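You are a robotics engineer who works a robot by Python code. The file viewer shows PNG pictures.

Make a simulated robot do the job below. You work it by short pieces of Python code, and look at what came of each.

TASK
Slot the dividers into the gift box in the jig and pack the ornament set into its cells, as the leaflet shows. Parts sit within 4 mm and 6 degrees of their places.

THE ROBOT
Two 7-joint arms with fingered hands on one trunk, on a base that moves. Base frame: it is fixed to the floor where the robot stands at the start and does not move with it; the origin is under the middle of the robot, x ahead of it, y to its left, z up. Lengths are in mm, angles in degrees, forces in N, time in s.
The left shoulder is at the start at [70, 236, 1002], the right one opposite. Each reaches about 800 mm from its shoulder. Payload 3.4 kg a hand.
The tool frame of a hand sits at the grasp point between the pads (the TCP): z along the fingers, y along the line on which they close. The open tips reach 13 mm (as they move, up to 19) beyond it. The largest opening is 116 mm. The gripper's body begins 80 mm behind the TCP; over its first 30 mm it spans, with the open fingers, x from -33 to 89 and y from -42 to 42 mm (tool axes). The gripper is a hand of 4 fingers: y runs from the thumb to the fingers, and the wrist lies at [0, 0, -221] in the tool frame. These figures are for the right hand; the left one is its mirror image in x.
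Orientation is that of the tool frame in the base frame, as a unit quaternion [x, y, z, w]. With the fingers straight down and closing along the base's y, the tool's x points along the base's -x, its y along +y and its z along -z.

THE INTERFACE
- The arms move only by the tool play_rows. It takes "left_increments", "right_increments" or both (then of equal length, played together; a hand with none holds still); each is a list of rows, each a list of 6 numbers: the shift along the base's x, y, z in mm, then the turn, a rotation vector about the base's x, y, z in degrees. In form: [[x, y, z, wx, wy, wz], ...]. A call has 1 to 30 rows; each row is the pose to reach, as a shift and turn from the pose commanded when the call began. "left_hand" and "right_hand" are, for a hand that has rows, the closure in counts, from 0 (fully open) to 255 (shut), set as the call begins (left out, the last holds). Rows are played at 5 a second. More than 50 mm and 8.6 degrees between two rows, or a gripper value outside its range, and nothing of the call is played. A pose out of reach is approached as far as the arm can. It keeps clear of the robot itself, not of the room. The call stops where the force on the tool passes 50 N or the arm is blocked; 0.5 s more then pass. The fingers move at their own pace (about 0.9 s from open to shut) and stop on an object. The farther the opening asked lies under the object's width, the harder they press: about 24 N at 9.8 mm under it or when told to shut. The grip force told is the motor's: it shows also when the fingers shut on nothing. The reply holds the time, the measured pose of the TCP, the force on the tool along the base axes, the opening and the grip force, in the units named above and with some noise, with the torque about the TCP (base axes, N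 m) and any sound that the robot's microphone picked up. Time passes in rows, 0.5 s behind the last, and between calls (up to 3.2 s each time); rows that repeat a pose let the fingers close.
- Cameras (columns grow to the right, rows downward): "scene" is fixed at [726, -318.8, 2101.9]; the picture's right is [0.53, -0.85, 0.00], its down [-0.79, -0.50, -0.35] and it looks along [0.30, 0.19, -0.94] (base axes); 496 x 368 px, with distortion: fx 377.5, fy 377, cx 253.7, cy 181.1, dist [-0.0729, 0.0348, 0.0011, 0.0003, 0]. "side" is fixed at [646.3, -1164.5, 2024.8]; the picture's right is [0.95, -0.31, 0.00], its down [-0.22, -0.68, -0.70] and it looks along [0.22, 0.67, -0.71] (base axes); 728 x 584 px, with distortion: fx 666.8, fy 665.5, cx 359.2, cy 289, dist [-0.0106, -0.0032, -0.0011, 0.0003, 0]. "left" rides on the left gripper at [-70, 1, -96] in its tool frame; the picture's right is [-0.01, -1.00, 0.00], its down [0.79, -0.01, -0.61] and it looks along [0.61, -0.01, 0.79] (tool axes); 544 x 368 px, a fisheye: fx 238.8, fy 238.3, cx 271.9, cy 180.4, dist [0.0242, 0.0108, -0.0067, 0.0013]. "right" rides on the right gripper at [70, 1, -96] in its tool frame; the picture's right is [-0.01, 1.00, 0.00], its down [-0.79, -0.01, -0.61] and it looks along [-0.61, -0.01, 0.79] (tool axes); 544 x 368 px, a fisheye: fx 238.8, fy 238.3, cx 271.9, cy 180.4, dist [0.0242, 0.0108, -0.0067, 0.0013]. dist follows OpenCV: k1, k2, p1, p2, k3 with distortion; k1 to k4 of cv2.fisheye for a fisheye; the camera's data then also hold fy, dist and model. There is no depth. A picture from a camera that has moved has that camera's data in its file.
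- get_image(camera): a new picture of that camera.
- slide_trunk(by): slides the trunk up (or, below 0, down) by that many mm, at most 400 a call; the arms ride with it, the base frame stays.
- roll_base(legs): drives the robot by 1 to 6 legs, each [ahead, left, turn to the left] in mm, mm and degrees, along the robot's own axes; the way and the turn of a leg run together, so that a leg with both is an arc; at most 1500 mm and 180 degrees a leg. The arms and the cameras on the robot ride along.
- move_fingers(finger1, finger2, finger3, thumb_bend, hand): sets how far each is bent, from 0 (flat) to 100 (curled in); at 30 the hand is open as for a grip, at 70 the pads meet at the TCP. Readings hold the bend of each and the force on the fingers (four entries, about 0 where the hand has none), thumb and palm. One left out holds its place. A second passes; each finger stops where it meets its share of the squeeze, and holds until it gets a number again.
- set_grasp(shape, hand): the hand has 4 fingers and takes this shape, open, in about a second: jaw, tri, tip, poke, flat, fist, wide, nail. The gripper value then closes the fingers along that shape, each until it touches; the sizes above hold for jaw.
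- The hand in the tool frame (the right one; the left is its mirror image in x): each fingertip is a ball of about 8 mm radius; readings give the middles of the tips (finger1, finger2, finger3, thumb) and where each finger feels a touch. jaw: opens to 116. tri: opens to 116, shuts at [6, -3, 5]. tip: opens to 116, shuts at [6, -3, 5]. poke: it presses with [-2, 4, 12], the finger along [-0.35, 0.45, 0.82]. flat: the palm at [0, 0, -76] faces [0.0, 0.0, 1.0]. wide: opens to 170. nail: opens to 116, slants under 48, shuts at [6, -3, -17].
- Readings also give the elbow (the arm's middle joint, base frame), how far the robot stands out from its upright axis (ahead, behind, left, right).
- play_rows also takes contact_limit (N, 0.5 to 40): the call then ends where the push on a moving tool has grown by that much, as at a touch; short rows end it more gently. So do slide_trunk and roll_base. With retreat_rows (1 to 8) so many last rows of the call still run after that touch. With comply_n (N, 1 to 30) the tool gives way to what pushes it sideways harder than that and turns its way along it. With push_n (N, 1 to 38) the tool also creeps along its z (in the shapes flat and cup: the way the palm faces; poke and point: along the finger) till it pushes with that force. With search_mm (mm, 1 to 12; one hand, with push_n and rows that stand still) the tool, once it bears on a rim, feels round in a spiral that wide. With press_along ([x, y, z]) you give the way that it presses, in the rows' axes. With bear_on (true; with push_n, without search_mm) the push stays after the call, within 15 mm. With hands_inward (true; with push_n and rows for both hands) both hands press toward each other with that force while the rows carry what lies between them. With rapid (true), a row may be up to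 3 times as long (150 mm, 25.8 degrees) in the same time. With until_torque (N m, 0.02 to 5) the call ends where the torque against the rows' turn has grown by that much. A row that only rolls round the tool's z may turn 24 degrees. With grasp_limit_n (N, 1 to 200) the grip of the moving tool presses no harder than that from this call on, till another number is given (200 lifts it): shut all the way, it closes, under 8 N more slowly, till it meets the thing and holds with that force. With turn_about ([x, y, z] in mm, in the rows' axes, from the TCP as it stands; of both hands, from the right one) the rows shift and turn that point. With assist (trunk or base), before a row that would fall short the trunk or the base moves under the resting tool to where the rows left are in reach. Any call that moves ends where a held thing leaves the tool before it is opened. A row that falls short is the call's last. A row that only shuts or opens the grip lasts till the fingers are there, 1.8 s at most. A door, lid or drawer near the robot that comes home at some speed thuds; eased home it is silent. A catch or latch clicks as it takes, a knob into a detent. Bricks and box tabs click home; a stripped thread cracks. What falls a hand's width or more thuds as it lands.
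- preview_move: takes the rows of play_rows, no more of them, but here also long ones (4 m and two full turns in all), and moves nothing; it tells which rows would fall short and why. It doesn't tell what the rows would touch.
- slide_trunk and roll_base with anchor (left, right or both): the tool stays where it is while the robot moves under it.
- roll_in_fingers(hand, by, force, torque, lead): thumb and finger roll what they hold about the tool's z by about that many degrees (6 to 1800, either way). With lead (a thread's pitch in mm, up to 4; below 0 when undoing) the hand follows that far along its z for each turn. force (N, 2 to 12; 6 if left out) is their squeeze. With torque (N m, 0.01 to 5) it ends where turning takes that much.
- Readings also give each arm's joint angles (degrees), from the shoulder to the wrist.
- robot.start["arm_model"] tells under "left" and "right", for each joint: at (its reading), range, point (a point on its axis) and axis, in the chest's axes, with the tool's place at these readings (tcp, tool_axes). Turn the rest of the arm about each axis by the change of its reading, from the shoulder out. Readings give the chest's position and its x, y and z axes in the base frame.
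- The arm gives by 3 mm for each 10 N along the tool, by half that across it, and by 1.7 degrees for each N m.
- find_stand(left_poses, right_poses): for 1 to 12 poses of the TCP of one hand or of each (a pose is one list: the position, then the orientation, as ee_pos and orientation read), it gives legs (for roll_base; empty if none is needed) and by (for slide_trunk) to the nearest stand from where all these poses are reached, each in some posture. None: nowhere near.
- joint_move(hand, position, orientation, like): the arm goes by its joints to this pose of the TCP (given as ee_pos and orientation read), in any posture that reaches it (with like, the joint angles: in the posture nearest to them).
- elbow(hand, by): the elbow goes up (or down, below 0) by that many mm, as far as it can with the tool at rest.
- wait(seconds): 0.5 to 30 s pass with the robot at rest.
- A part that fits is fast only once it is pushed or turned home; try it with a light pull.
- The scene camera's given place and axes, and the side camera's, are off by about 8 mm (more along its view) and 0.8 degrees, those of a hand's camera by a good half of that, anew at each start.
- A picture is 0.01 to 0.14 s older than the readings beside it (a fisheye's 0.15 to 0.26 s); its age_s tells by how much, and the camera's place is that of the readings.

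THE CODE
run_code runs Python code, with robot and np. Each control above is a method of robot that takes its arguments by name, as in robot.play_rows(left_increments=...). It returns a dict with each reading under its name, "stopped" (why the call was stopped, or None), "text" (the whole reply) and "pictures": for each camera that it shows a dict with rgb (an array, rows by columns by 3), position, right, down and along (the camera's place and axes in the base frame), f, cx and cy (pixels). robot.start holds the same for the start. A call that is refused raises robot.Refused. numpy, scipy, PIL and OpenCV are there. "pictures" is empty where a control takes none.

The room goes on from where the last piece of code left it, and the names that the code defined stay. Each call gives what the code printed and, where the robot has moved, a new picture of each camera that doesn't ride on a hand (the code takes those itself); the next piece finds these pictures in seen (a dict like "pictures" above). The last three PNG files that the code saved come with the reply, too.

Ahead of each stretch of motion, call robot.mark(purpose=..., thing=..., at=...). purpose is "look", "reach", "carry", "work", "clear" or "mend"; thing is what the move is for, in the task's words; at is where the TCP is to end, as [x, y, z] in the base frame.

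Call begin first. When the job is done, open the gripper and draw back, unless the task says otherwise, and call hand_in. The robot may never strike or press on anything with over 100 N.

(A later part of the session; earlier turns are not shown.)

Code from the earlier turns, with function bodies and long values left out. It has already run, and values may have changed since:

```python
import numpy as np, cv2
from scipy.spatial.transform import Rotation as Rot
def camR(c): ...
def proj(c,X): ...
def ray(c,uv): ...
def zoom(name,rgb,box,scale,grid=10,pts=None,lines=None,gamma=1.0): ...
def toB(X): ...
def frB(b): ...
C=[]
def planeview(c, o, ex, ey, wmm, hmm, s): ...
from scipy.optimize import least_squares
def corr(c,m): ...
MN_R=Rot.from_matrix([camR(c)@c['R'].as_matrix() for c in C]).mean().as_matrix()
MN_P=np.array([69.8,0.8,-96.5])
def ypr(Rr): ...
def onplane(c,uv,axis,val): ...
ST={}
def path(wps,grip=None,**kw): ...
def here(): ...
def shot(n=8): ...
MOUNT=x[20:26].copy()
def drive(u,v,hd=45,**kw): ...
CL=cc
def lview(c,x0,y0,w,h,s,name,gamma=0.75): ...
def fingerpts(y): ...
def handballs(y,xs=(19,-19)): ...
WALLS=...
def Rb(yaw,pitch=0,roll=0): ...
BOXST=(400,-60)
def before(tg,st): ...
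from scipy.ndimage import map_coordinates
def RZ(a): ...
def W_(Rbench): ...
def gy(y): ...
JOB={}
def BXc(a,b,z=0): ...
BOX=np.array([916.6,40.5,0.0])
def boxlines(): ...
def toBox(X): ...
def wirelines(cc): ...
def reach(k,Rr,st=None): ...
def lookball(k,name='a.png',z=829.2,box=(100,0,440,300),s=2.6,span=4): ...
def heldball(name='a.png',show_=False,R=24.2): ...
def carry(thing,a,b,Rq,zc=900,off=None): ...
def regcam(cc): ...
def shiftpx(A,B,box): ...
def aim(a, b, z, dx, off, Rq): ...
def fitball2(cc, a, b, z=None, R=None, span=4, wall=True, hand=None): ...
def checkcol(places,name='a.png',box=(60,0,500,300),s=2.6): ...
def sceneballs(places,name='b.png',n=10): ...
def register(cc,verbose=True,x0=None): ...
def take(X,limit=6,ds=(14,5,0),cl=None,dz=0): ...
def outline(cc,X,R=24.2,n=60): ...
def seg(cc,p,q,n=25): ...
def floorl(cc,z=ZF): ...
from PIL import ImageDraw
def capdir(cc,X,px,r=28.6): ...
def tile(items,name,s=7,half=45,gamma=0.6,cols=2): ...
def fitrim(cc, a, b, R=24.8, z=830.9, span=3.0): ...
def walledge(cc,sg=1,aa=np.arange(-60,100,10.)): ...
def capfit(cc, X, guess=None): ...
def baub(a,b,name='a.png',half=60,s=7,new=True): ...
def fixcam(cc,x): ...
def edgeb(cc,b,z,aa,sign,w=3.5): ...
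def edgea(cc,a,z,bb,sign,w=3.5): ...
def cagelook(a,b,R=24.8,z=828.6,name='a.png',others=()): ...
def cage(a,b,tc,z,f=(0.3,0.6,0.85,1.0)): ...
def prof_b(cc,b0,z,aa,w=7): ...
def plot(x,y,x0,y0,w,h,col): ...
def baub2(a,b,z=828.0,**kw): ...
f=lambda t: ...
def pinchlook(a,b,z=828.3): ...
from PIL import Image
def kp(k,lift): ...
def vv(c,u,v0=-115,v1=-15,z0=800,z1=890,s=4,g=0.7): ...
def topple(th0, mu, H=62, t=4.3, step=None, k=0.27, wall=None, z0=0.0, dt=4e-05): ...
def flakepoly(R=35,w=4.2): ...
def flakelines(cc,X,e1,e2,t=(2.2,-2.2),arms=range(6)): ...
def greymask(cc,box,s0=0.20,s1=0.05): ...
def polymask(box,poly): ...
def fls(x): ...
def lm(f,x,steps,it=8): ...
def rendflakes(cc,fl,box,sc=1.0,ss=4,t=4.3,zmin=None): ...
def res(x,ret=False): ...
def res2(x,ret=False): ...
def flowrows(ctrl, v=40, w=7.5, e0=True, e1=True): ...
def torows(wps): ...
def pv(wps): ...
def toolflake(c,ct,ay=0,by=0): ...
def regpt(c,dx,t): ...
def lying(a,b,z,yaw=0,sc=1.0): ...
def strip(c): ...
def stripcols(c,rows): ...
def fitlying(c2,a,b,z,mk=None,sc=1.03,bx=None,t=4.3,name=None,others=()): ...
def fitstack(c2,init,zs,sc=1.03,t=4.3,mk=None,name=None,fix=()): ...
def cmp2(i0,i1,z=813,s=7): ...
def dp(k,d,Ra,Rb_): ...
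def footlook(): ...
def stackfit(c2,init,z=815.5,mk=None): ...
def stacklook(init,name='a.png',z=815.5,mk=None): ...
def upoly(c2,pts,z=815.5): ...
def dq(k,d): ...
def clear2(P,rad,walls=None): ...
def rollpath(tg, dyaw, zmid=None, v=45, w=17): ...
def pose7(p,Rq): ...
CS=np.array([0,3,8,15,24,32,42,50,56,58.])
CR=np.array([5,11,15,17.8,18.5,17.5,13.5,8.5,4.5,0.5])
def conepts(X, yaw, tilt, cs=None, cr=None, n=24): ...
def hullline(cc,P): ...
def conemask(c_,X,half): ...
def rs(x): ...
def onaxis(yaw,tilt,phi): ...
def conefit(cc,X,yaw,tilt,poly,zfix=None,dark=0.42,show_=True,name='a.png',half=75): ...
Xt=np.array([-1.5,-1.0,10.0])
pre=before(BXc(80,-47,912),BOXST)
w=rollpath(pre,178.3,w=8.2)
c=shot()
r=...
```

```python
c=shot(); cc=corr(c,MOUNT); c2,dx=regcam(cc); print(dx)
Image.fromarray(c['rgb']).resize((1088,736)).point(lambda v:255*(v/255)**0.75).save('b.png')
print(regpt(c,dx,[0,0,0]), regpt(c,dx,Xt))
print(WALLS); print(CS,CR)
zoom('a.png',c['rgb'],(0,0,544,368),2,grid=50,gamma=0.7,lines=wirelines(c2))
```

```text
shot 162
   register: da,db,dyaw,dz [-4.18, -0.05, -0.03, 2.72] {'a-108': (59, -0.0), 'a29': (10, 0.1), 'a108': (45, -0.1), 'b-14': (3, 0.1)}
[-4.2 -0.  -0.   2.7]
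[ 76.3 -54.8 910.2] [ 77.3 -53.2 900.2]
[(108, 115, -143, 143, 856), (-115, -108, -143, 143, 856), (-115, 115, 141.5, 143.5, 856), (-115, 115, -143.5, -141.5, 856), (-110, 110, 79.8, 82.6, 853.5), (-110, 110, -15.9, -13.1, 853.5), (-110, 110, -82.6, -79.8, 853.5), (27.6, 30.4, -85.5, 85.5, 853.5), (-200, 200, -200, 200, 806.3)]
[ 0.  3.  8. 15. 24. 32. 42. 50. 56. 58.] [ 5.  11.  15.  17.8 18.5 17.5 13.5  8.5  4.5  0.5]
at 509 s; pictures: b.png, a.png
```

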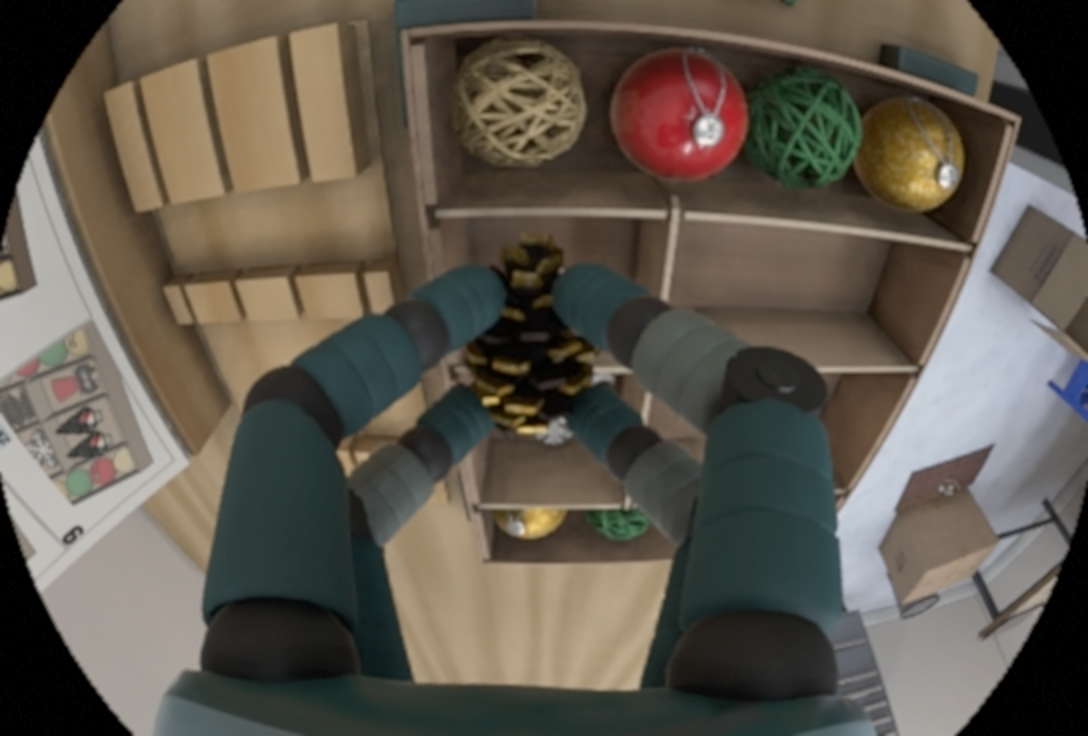

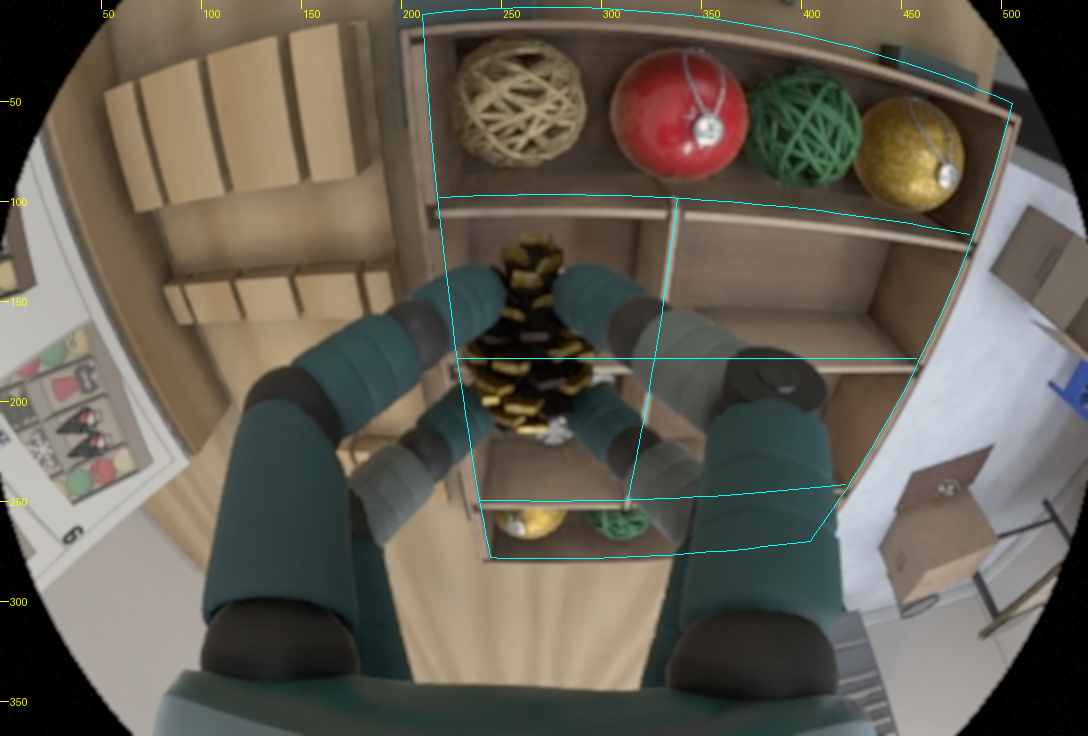

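```python
def regcam(cc,x0=None):
    x=register(cc,x0=x0); c2=dict(cc); Rz_=RZ(-x[2]); cen=frB([BOX[0],BOX[1],0])
    c2['position']=cen+Rz_.apply(cc['position']-frB([x[0],x[1],x[3]])-cen); c2['right'],c2['down'],c2['along']=Rz_.apply(camR(cc)); return c2,x
c2,dx=regcam(cc,[-3,6,0,1]); print(dx)
c2,dx=regcam(cc,dx); print(dx)
print(regpt(c,dx,[0,0,0]), regpt(c,dx,Xt))
zoom('a.png',c['rgb'],(150,0,544,300),3,grid=50,gamma=0.7,lines=wirelines(c2))
```

```text
register: da,db,dyaw,dz [-4.15, 6.12, -0.08, 2.71] {'a-108': (58, -0.0), 'a29': (11, -0.0), 'a108': (45, -0.0), 'b-81': (48, -0.0), 'b-14': (15, 0.1)}
[-4.2  6.1 -0.1  2.7]
   register: da,db,dyaw,dz [-4.15, 6.12, -0.08, 2.71] {'a-108': (58, -0.0), 'a29': (11, -0.0), 'a108': (45, -0.0), 'b-81': (48, 0.0), 'b-14': (15, -0.0)}
[-4.1  6.1 -0.1  2.7]
[ 76.3 -60.9 910.2] [ 77.3 -59.3 900.2]
at 509 s; pictures: a.png
```

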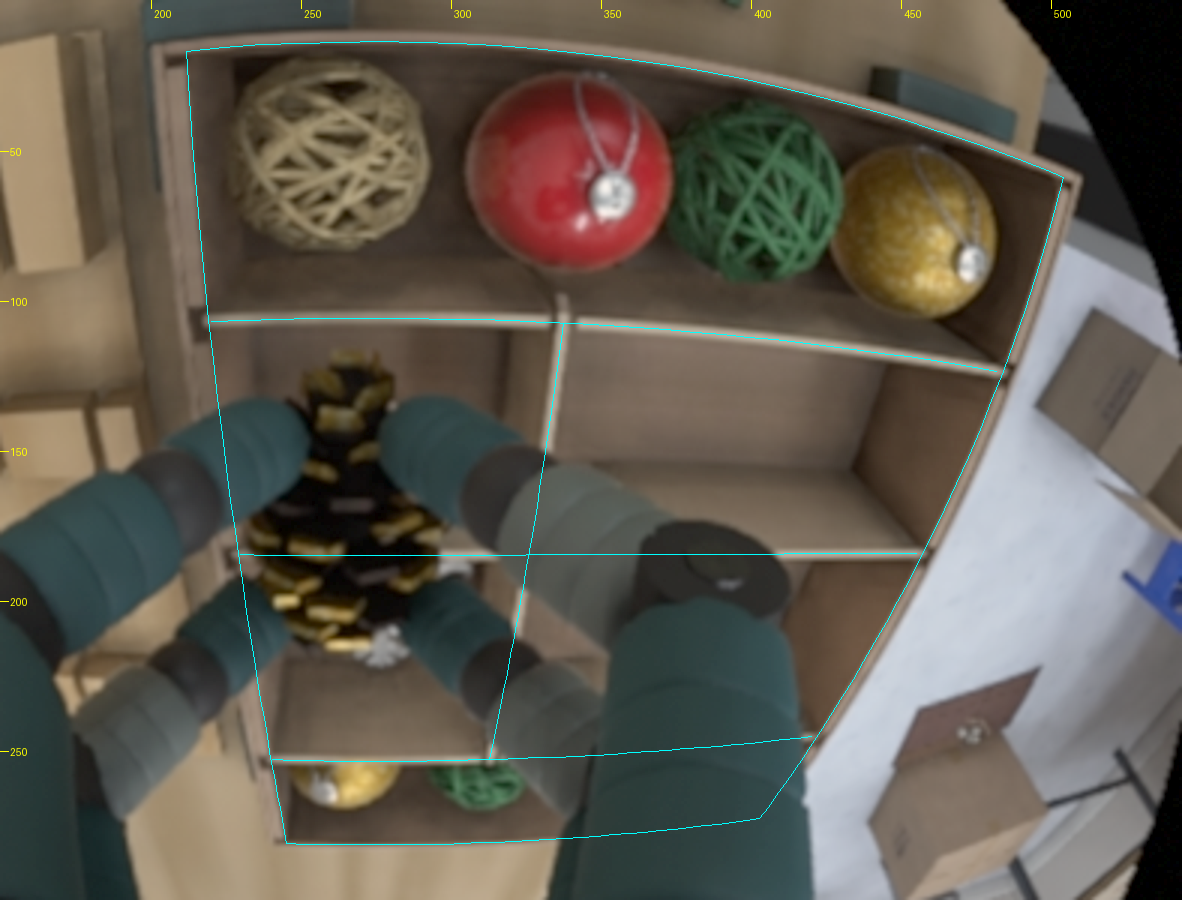

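```python
def hb(yf,yr):
    o=[]
    for x,y in ((19,yf),(-19,yr)):
        F=fingerpts(y)
        for sg in (1,-1): o.append(np.c_[np.full(len(F),x),sg*F[:,0],F[:,1],F[:,2]])
    return np.vstack(o)
for phi in (0,10,17,23,28,33,40):
  for a in (88.7,86.5):
    Rq=onaxis(180,-5,phi); best=None
    for z in np.arange(875,825,-0.5):
        ok=True
        for H in (hb(13,17.5),hb(21,21)):
            P=Rq.apply(H[:,:3]-Xt)+[a,-43,z]; cl=clear2(P,H[:,3]-0.5)
            if min(cl)<0.8: ok=False
        if not ok: break
        best=(z,cl)
    print(phi,a,best)
print(ypr(W_(onaxis(180,-5,23))), onaxis(180,-5,23).apply([0,0,1]))
```

```text
0 88.7 (np.float64(861.0), [1.0, 138.9, 160.4, 70.6, 99.3, 10.0, 11.8, 29.0])
0 86.5 (np.float64(861.0), [1.1, 136.8, 160.4, 70.6, 99.3, 10.0, 11.8, 27.1])
10 88.7 (np.float64(857.5), [0.9, 129.6, 159.7, 69.9, 98.2, 4.5, 9.2, 18.0])
10 86.5 (np.float64(857.0), [0.8, 127.4, 159.7, 69.8, 98.2, 4.2, 9.1, 16.6])
17 88.7 (np.float64(855.0), [0.8, 124.6, 159.4, 67.7, 97.8, 2.2, 8.7, 9.4])
17 86.5 (np.float64(854.5), [1.0, 122.4, 159.4, 67.5, 97.8, 2.1, 8.7, 8.2])
23 88.7 (np.float64(853.0), [0.9, 121.6, 158.1, 66.5, 97.1, 1.8, 8.1, 1.7])
23 86.5 (np.float64(853.0), [1.9, 119.4, 158.1, 66.5, 97.1, 1.8, 8.1, 1.1])
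28 88.7 (np.float64(857.5), [6.8, 120.4, 157.5, 66.8, 96.5, 1.7, 8.8, 1.2])
28 86.5 (np.float64(858.0), [8.1, 118.2, 157.6, 66.9, 96.5, 1.7, 8.9, 1.2])
33 88.7 (np.float64(862.5), [13.2, 119.3, 157.0, 67.2, 95.9, 2.0, 8.9, 1.1])
33 86.5 (np.float64(862.5), [13.9, 117.2, 157.0, 67.2, 95.9, 2.0, 8.9, 0.9])
40 88.7 (np.float64(869.5), [22.0, 116.9, 156.2, 67.8, 95.0, 4.0, 8.9, 1.0])
40 86.5 (np.float64(869.5), [22.6, 114.8, 156.2, 67.8, 95.0, 4.0, 8.9, 1.0])
[90.0, 23.0, 5.0] [ 0.4  0.1 -0.9]
at 509 s; pictures: none, as the robot has not moved
```

```python
Rq=onaxis(181,-5,22); JOB['Rq']=Rq
tg=aim(88.3,-43.5,866,dx,Xt,Rq); print(tg,here())
w=flowrows([(here()+(tg-here())*[0.8,0.8,0.35],W_(Rq)),(tg,W_(Rq))],v=20,w=6); pv(w)
r=path(w)
```

```text
[996.1   0.6 876.1] [988.6 -14.3 912.9]
6 every row is in reach
t 511.0 stop stopped in row 6 (right hand): the held thing left the tool; the commanded pose is now the measured one | est [997.2  -4.5 885.3] [91.16, 20.53, 4.86] meas [997.2  -4.5 885.3] F [-0.2 -0.4 -0.3] M [-0.0, 0.03, 0.02] gap 0.9 grip 0.1 ff [0.1, 0.1, 0.0, 0.1, 0.0, 0.1]
   tips [[19.4, 8.7, 3.9], [-19.2, 8.2, 5.1], [-19.3, -10.1, 3.5], [17.2, -7.7, 4.6]] q [44.8, 80.4, -51.4, 118.3, 61.1, -80.5, -96.4] chest 1142.7 base [397.3 -64.1] 46.0
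   >> stopped in row 6 (right hand): the held thing left the tool; the commanded pose is now the measured one
at 511 s; pictures: scene, side
```

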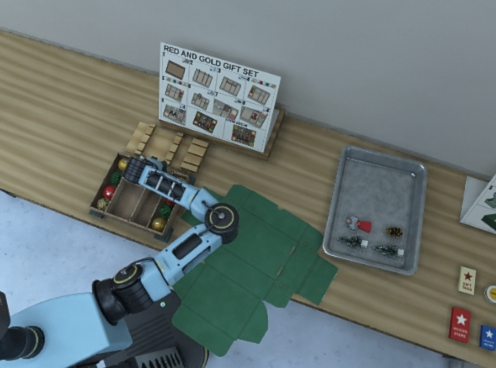

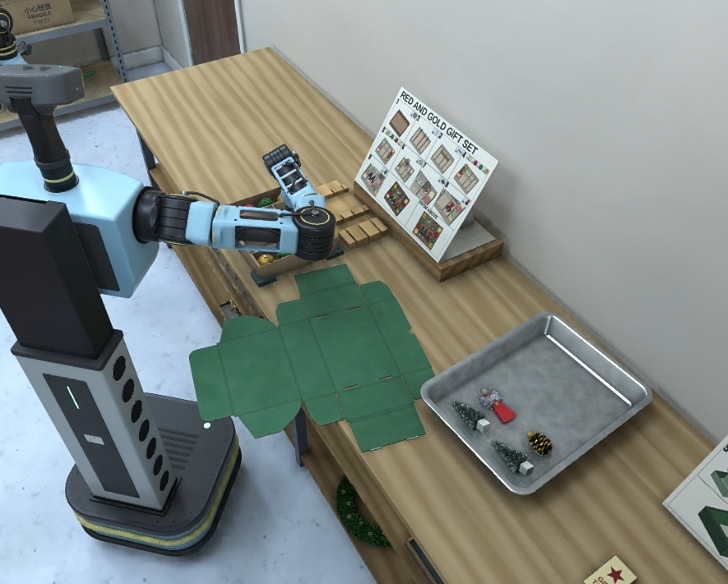

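```python
c=shot(); cc=corr(c,MOUNT); c2,dx=regcam(cc,dx); print(dx)
print(regpt(c,dx,[0,0,0]), regpt(c,dx,Xt))
for t in c['tips']: print(regpt(c,dx,t))
Xw=toB(c['p']+c['R'].apply(Xt))
zoom('a.png',c['rgb'],(100,0,500,300),3,grid=50,gamma=0.7,lines=wirelines(c2)+[hullline(cc,conepts(Xw,180,-5))])
```

```text
shot 163
   register: da,db,dyaw,dz [-4.88, -1.48, -0.05, 9.23] {'a-108': (34, 0.1), 'a29': (9, -0.6), 'a108': (45, 0.9), 'b-81': (36, 0.0), 'b-14': (28, 0.1)}
[-4.9 -1.5 -0.   9.2]
[ 85.5 -43.4 876.1] [ 90.  -41.1 867.2]
[ 79.2 -62.4 867.9]
[ 79.3 -23.8 869.9]
[ 95.8 -24.  877.8]
[ 94.7 -60.3 873.1]
at 511 s; pictures: a.png
```

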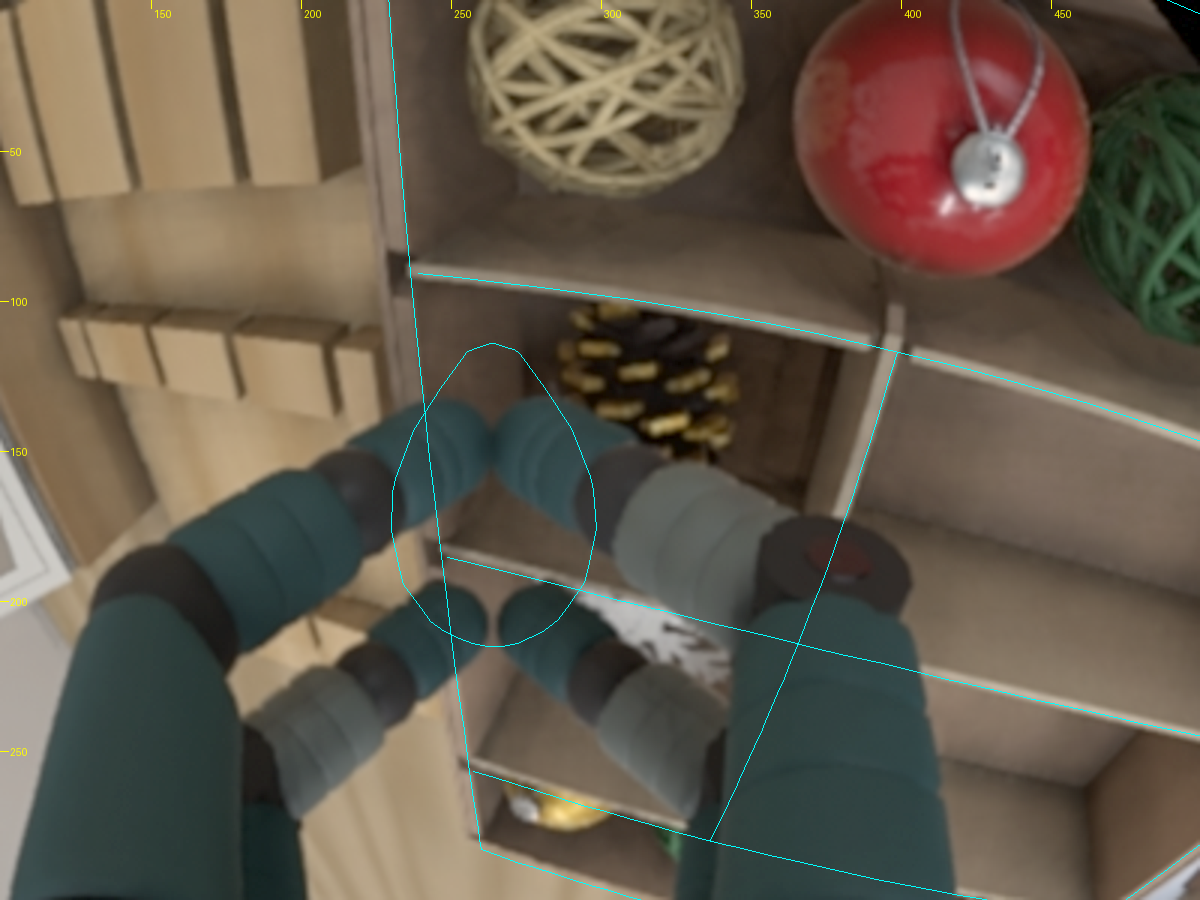

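```python
r=robot.get_image(camera='right'); print(r['text'][:1500])
```

```text
taken
at 511 s; pictures: none, as the robot has not moved
```

```python
p_=r['pictures']['right']; print({k:v for k,v in p_.items() if k!='rgb'}); print(r.keys())
print(toB(np.array(p_['position'])), toB(c['position']), toB(c2['position']))
Rm=np.array([p_['right'],p_['down'],p_['along']]); Rt=Rot.from_matrix((np.linalg.inv(MN_R)@Rm).T); pt=np.array(p_['position'])-Rt.apply(MN_P); print(toB(pt),ypr(Rt))
r0=robot.preview_move(right_increments=[[0]*6]); print(r0['text'][:600])
```

```text
{'position': array([957.3, 142.6, 969.7]), 'right': array([-0.9, -0.2, -0.4]), 'down': array([-0.4,  0.7,  0.6]), 'along': array([ 0.1,  0.7, -0.7]), 'f': 238.8, 'cx': 271.9, 'cy': 180.4, 'fy': 238.3, 'dist': array([ 0.,  0., -0.,  0.]), 'model': 'fisheye', 'age_s': 0.187}
dict_keys(['stopped', 'text', 'taken', 'pictures'])
[964.4 -81.5 969.7] [964.  -81.7 969.6] [966.5 -84.2 957.6]
[997.8  -4.3 885.3] [91.11, 20.54, 4.8]
every row is in reach
right fingertips at the last pose, as now bent (base frame): [[970.0, 206.0, 876.0], [960.0, 242.0, 878.0], [977.0, 246.0, 886.0], [983.0, 210.0, 881.0]]
at 511 s; pictures: scene, side
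```

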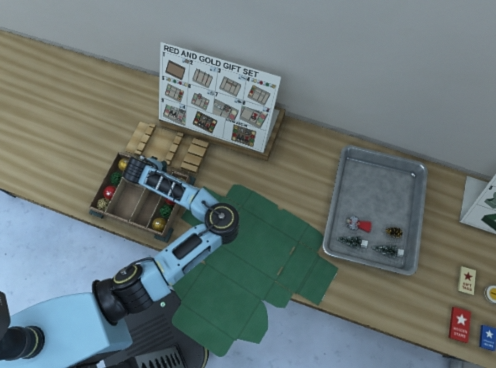

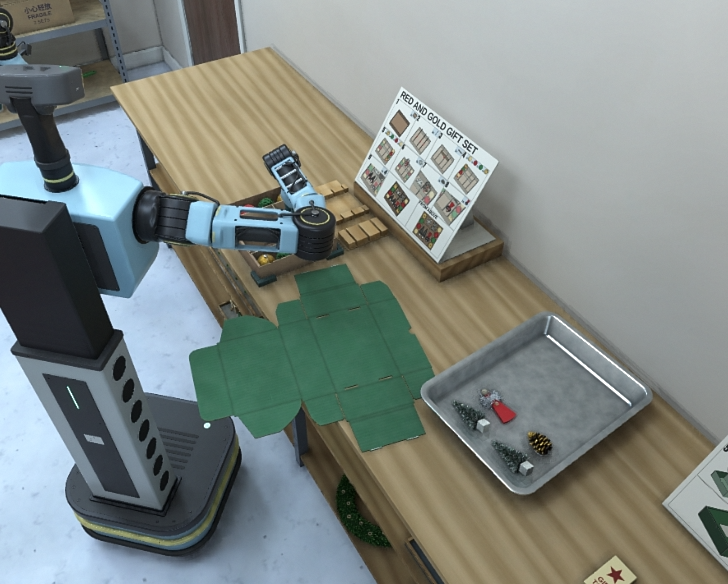

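```python
c=shot(); cc=corr(c,MOUNT)
for x0 in ([-3,3,0,1],[-4,6,0,2.7],[-2,4,0,0],[-3,0,0,5]):
    c2,dx=regcam(cc,x0)
c2,dx=regcam(cc,[-3,3,0,1])
zoom('a.png',c['rgb'],(150,0,544,300),3,grid=50,gamma=0.7,lines=wirelines(c2))
Image.fromarray(c['rgb']).resize((1088,736)).point(lambda v:255*(v/255)**0.75).save('b.png')
```

```text
shot 164
   register: da,db,dyaw,dz [-4.9, -1.46, -0.05, 9.22] {'a-108': (35, 0.1), 'a29': (9, -0.7), 'a108': (47, 0.8), 'b-81': (38, 0.0), 'b-14': (28, 0.1)}
   register: da,db,dyaw,dz [-4.83, -1.48, -0.09, 9.28] {'a-108': (35, 0.1), 'a29': (9, -0.5), 'a108': (46, 0.8), 'b-81': (37, -0.0), 'b-14': (28, 0.1)}
   register: da,db,dyaw,dz [-4.86, -1.5, -0.07, 9.28] {'a-108': (35, 0.2), 'a29': (9, -0.7), 'a108': (46, 0.8), 'b-81': (38, 0.0), 'b-14': (28, 0.1)}
   register: da,db,dyaw,dz [-4.86, -1.46, -0.06, 9.2] {'a-108': (35, 0.0), 'a29': (9, -0.7), 'a108': (45, 0.7), 'b-81': (38, 0.0), 'b-14': (29, 0.1)}
   register: da,db,dyaw,dz [-4.9, -1.46, -0.05, 9.22] {'a-108': (35, 0.1), 'a29': (9, -0.7), 'a108': (47, 0.8), 'b-81': (38, 0.0), 'b-14': (28, 0.1)}
at 511 s; pictures: a.png, b.png
```

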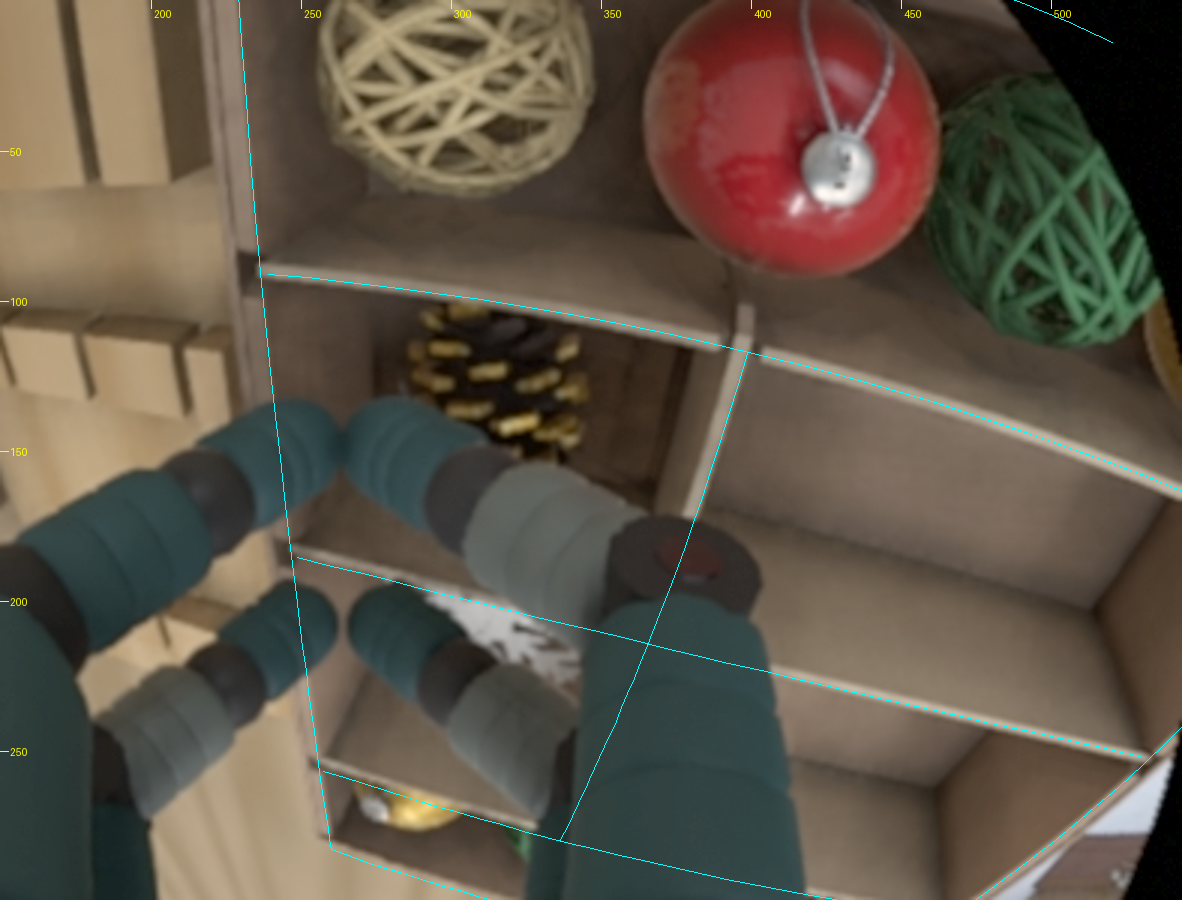

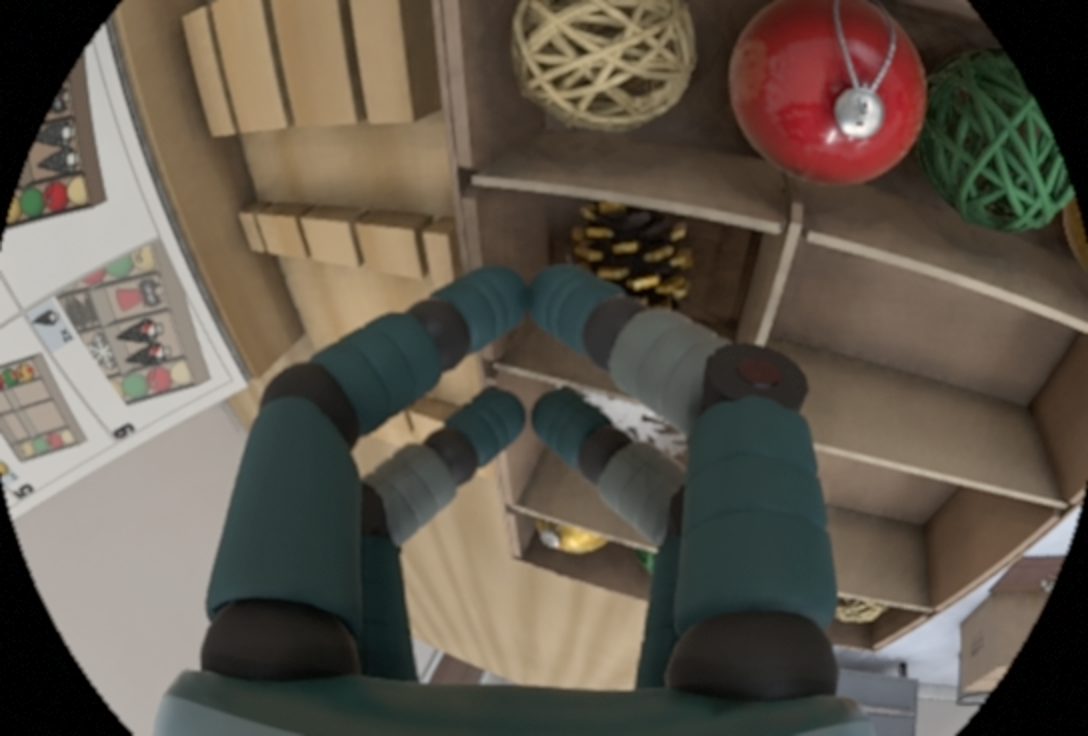

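```python
def movecam(cc,x):
    c2=dict(cc); c2['position']=cc['position']+frB(x[:3]); Rm=Rot.from_rotvec(np.radians(frB(x[3:6]))); c2['right'],c2['down'],c2['along']=Rm.apply(camR(cc)); return c2
def edgeobs(cc,win):
    g=cc['rgb'].astype(float); obs=[]
    segs=[('b',gg,853.5,'r',np.arange(-102,103,3.)) for gg in (81.2,-14.5,-81.2)]+[('a',28.6,853.5,'r',np.arange(-74,75,2.))]
    segs+=[('a',sg*108.0,856,'e',np.array([b for b in np.arange(-134,135,3.) if min(abs(b-81.2),abs(b+14.5),abs(b+81.2))>7])) for sg in (1,-1)]
    segs+=[('b',sg*142.2,856,'r',np.arange(-100,101,4.)) for sg in (1,-1)]
    for kind,val,z,typ,ts in segs:
        for tt in ts:
            if typ=='r' and ((kind=='b' and abs(tt-29)<7) or (kind=='a' and abs(tt+14.5)<7)): continue
            ds=np.arange(-win,win+.01,0.25); Pn=np.array([[tt,val+d,z] if kind=='b' else [val+d,tt,z] for d in ds])
            uv=proj(cc,frB(RZ(BOX[2]).apply(Pn)+[BOX[0],BOX[1],0]))
            if uv[:,1].min()<2 or uv[:,1].max()>335 or np.hypot(*(uv-[272,180]).T).max()>262: continue
            if np.linalg.norm(uv[0]-uv[-1])<1.1*win: continue
            px=np.array([map_coordinates(g[...,k],[uv[:,1],uv[:,0]],order=1) for k in range(3)]).T
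            if (px[:,2]>px[:,0]*0.9).any() or (px[:,1]>px[:,0]*1.0).any() or (px[:,0]>px[:,1]*1.9).any(): continue
            pr=px.mean(1); dd=np.gradient(pr)
            if typ=='r':
                i0,i1=dd.argmax(),dd.argmin(); wd=ds[i1]-ds[i0]
                if not(1.5<wd<4.8) or min(dd[i0],-dd[i1])<0.7: continue
                obs.append((kind,val,z,(uv[i0]+uv[i1])/2))
            else:
                e=dd*np.sign(val); ok=np.where(e>0.6*e.max())[0]
                if e.max()<1.0: continue
                i=ok[0] if val>0 else ok[-1]; st=1 if val>0 else -1
                while 0<i<len(e)-1 and e[i+st]>e[i]: i+=st
                if 0<i<len(e)-1: obs.append((kind,val,z,uv[i]))
    return obs
```

```text
at 511 s; pictures: none, as the robot has not moved
```

```python
def reg6(cc,x0=None,verbose=True,sp=4.0,sr=0.8):
    # camera pose fitted to the box's top edges; x = camera shift (bench) and turn (deg, bench)
    x=np.zeros(6) if x0 is None else np.array(x0,float)
    for win in (6.0,4.5,4.0):
        obs=edgeobs(movecam(cc,x),win); UV=np.array([o[3] for o in obs]); D0=ray(cc,UV); K_=np.array([o[0]=='b' for o in obs]).astype(int); V=np.array([o[1] for o in obs]); Z=np.array([o[2] for o in obs])
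        keys=sorted({(o[0],o[1]) for o in obs}); ki=np.array([keys.index((o[0],o[1])) for o in obs]); cnt=np.bincount(ki)
        def f(y):
            o=toBox(toB(cc['position'])+y[:3]); d=Rot.from_rotvec(np.radians(y[3:6])).apply(toB(D0)); t=(Z-o[2])/d[:,2]; P=o+d*t[:,None]
            e=P[np.arange(len(P)),K_]-V-y[6:][ki]
            return np.r_[e/(0.5*np.maximum(t/130,1)),y[:3]/sp,y[3:6]/sr,y[6:]/0.35]
        s=least_squares(f,np.r_[x,np.zeros(len(keys))],loss='soft_l1'); x=s.x[:6]
    if verbose: print('   reg6',np.round(x,2).tolist(),{k[0]+str(int(k[1])):(int(n),round(float(e),1)) for k,n,e in zip(keys,cnt,s.x[6:])},'rms',round(float(np.sqrt(np.mean(s.fun[:len(obs)]**2))*0.5),2))
    return movecam(cc,x),x
def pt6(c,cc,x,t): return toBox(toB(cc['position'])+x[:3]+Rot.from_rotvec(np.radians(x[3:6])).apply(toB(c['p']+c['R'].apply(t)-cc['position'])))
c6,x6=reg6(cc,[3,0,-5,0,0,0]); print(pt6(c,cc,x6,[0,0,0]), toBox(toB(c['p'])))
cA=C[162]; ccA=corr(cA,MOUNT); c6A,x6A=reg6(ccA,[4,-6,-2.7,0,0,0]); print(pt6(cA,ccA,x6A,[0,0,0]), toBox(toB(cA['p'])))
zoom('a.png',c['rgb'],(150,0,544,300),3,grid=50,gamma=0.7,lines=wirelines(c6))
def cellview(c6,z,name,a0,a1,b0,b1,s=10,lines=None,gamma=0.55):
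    im=planeview(c6,BXc(a1,b1,z),[0,-1,0],[-1,0,0],b1-b0,a1-a0,s)
    im=Image.fromarray(im).point(lambda v:255*(v/255)**gamma); dr=ImageDraw.Draw(im); T=lambda a,b:((b1-b)*s,(a1-a)*s)
    for a in range(int(np.ceil(a0/10))*10,int(a1),10): dr.line([T(a,b1),T(a,b1-8/s)],fill=(255,255,0)); dr.text((10,(a1-a)*s-5),str(a),fill=(255,255,0))
    for b in range(int(np.ceil(b0/10))*10,int(b1),10): dr.line([T(a1,b),T(a1-8/s,b)],fill=(255,255,0)); dr.text(((b1-b)*s-8,9),str(b),fill=(255,255,0))
    for L in (lines or []): dr.line([T(q[0],q[1]) for q in L],fill=(0,255,255))
    im.save(name)
cellview(c6,822,'b.png',20,118,-90,0)
```

```text
reg6 [2.09, 0.06, -8.42, 0.63, -0.86, -0.13] {'a-108': (39, -0.1), 'a28': (14, 0.1), 'a108': (46, -0.0), 'b-81': (46, -0.0), 'b-14': (40, 0.1), 'b81': (7, -0.1)} rms 0.27
[ 84.1 -44.1 878.3] [ 80.6 -45.  885.3]
   reg6 [2.79, -7.47, -2.16, 0.37, -0.41, -0.03] {'a-108': (61, -0.0), 'a28': (20, -0.1), 'a108': (46, 0.1), 'b-142': (29, 0.2), 'b-81': (65, -0.3), 'b-14': (23, 0.1)} rms 0.2
[ 75.5 -61.7 911.3] [ 72.  -54.8 912.9]
at 511 s; pictures: a.png, b.png
```

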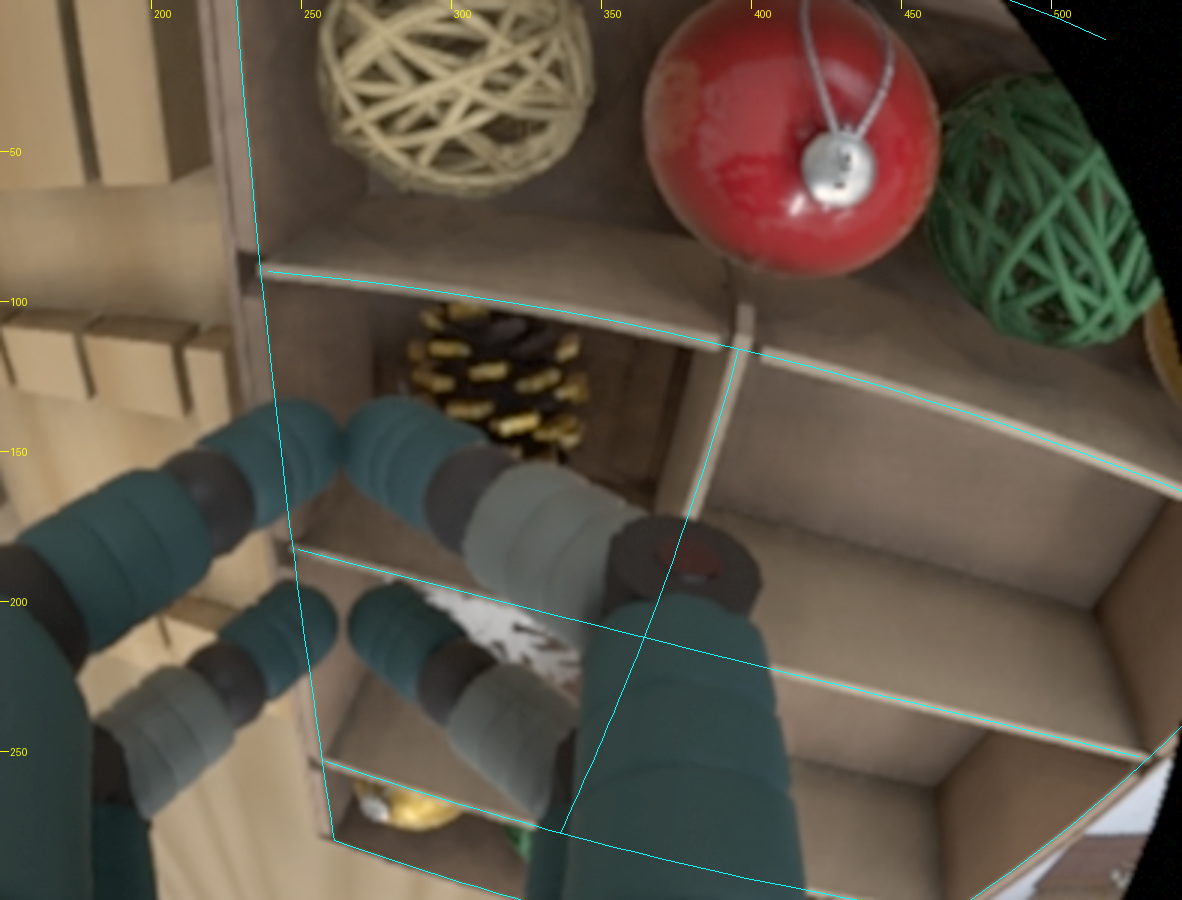

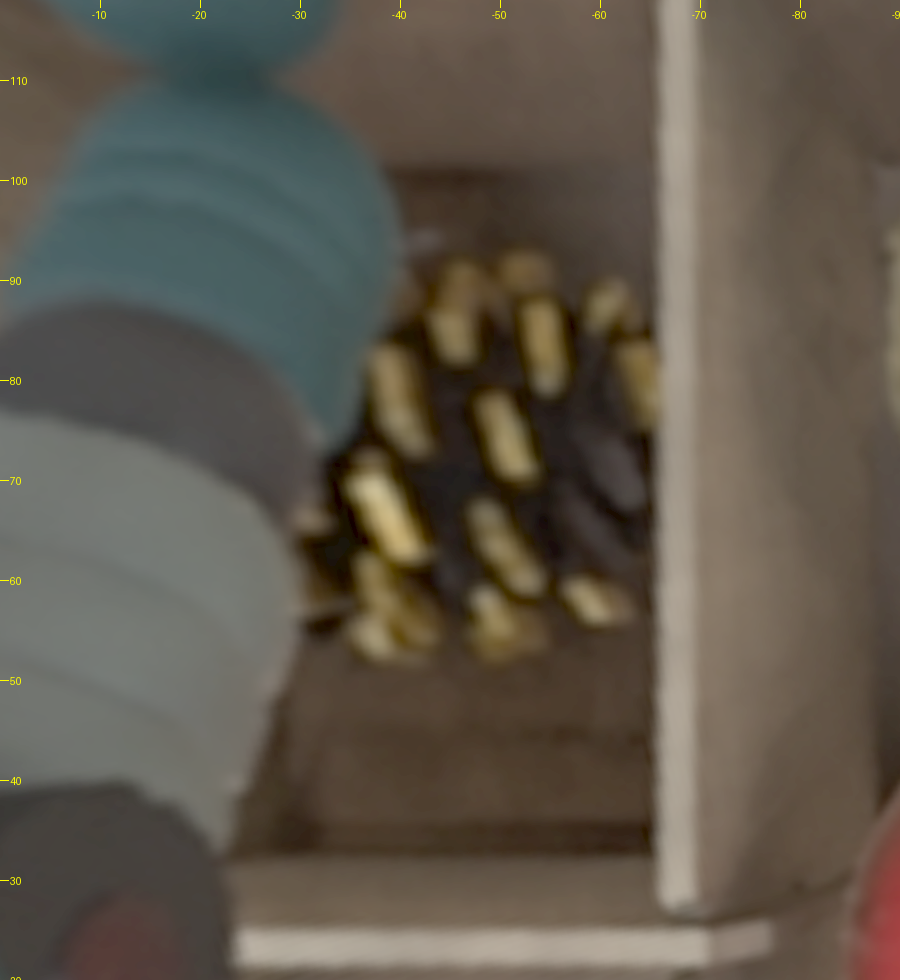

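```python
robot.mark(purpose='mend',thing='pine cone',at=frB(BXc(50,0,888)).tolist())
Ru=Rb(90,0,0)
w=flowrows([(BXc(72,-25,892),W_(Rb(90,8,2))),(BXc(55,5,890),W_(Ru))],v=22,w=6); pv(w)
r=path(w,grip=gy(62))
```

```text
6 every row is in reach
t 513.4 stop None | est [970.2  46.9 889.3] [89.97, -0.18, 0.17] meas [969.8  47.3 889. ] F [-0.1  0.4  0.2] M [-0.03, 0.02, 0.01] gap 108.6 grip 0.0 ff [0.0, 0.0, 0.1, 0.0, 0.0, 0.0]
   tips [[18.6, 61.8, 5.2], [-18.2, 62.6, 5.4], [-18.9, -62.3, 4.8], [17.6, -62.2, 5.1]] q [53.9, 61.2, -50.1, 98.4, 74.7, -99.1, -103.7] chest 1142.7 base [397.3 -64.1] 46.0
at 513 s; pictures: scene, side
```

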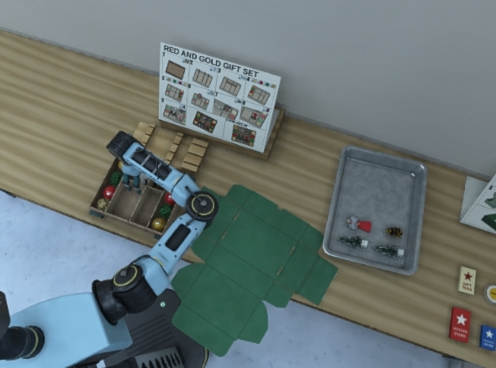

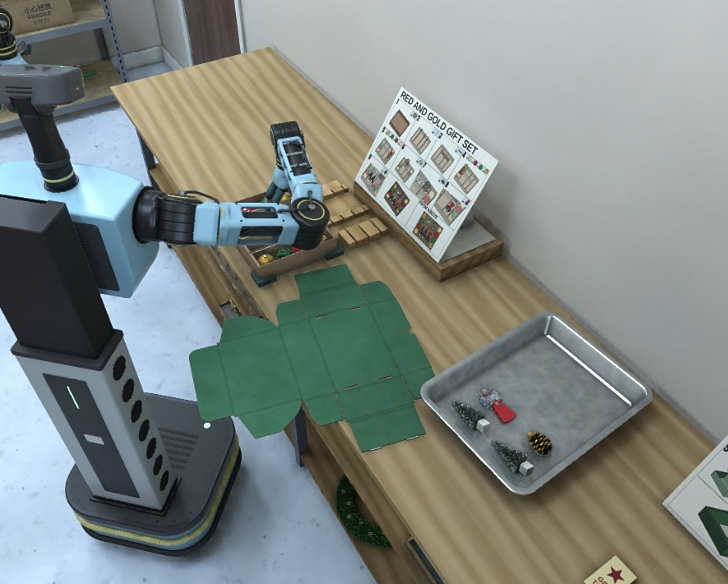

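```python
c=shot(); cc=corr(c,MOUNT); c6,x6=reg6(cc,[3,-3,-3,0,0,0]); print(pt6(c,cc,x6,[0,0,0]), toBox(toB(c['p'])))
zoom('a.png',c['rgb'],(0,0,544,368),2,grid=50,gamma=0.7,lines=wirelines(c6))
cellview(c6,822,'b.png',20,118,-90,0)
```

```text
shot 165
   reg6 [-0.5, -1.06, -2.92, 0.3, -0.25, 0.0] {'a-108': (36, -0.0), 'a28': (68, -0.1), 'a108': (57, 0.1), 'b-81': (19, 0.1), 'b-14': (59, 0.0), 'b81': (22, -0.0)} rms 0.28
[ 53.5   5.8 886.7] [ 53.6   6.4 889.3]
at 513 s; pictures: a.png, b.png
```

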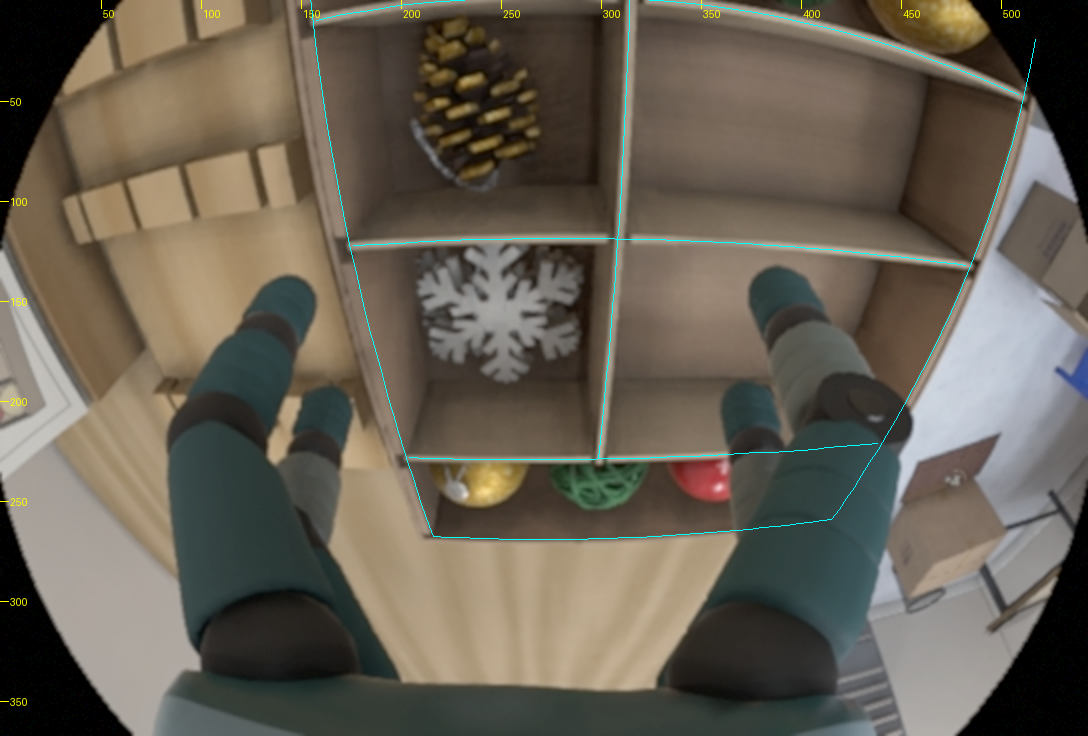

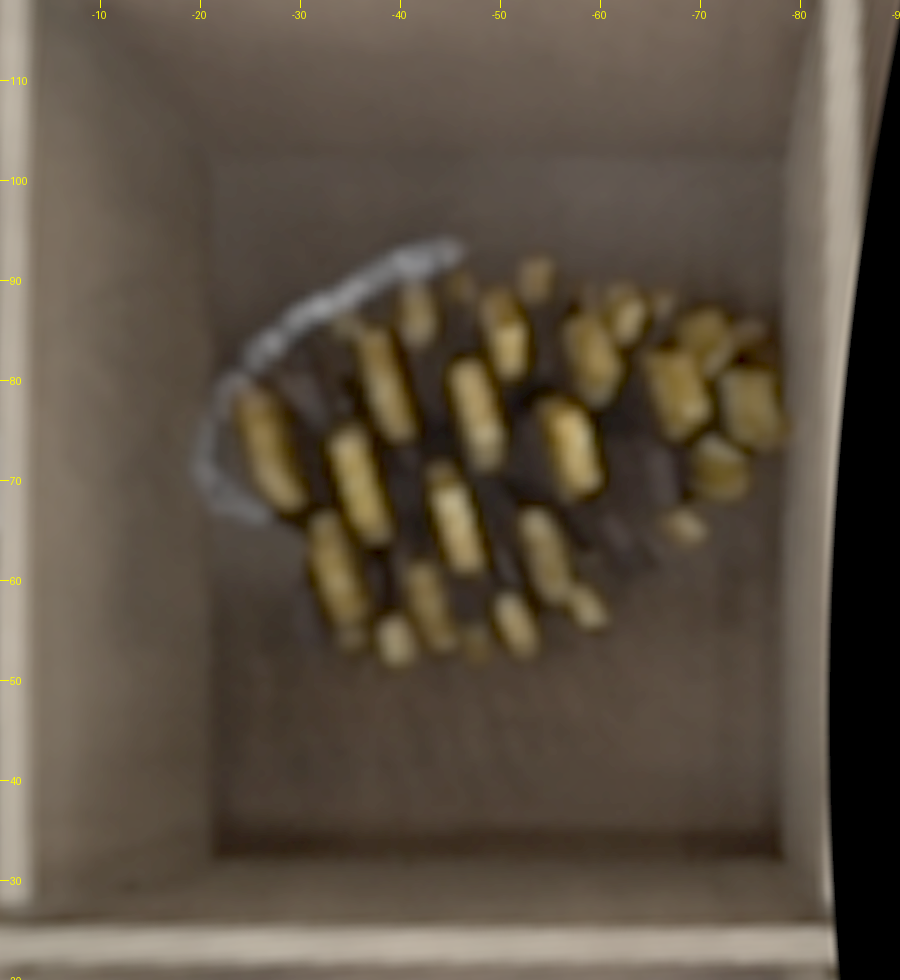

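```python
def coneover(c6,cones,name='b.png',zv=822,box=(20,118,-90,0),s=10):
    Ls=[]
    for a,b,z,yaw,tilt in cones:
        hl=hullline(c6,conepts(BXc(a,b,z),yaw,tilt)); Ls.append(toBox(onplane(c6,hl,2,zv)))
        ax=RZ(yaw).apply([0,np.cos(np.radians(tilt)),np.sin(np.radians(tilt))]); Ls.append(toBox(onplane(c6,proj(c6,frB([BXc(a,b,z)-ax*30,BXc(a,b,z)+ax*38])),2,zv)))
    cellview(c6,zv,name,*box,s=s,lines=Ls)
coneover(c6,[(71.6,-45.5,820.5,192,-5)])
for y in (62,66):
  H=handballs(y)
  for ap in (42,44,60,70):
    tcp=np.array([ap-y,-47.85,825.5]); P=Ru.apply(H[:,:3])+tcp; print(y,ap,clear2(P,H[:,3]))
zoom('a.png',c['rgb'],(180,0,320,120),8,grid=10,gamma=0.55)
```

```text
62 42 [52.9, 13.3, 159.0, 63.4, 97.5, 3.0, 3.0, 0.5]
62 44 [50.9, 15.3, 159.0, 63.4, 97.5, 3.0, 3.0, 2.5]
62 60 [35.0, 31.1, 159.0, 63.4, 97.5, 3.0, 3.0, 18.0]
62 70 [25.1, 41.0, 159.0, 63.4, 97.5, 3.0, 3.0, 25.7]
66 42 [55.8, 8.6, 159.0, 63.4, 97.5, 3.1, 3.1, -0.7]
66 44 [53.8, 10.5, 159.0, 63.4, 97.5, 3.1, 3.1, 1.3]
66 60 [37.9, 26.1, 159.0, 63.4, 97.5, 3.1, 3.1, 16.1]
66 70 [28.0, 35.9, 159.0, 63.4, 97.5, 3.1, 3.1, 23.5]
at 513 s; pictures: b.png, a.png
```

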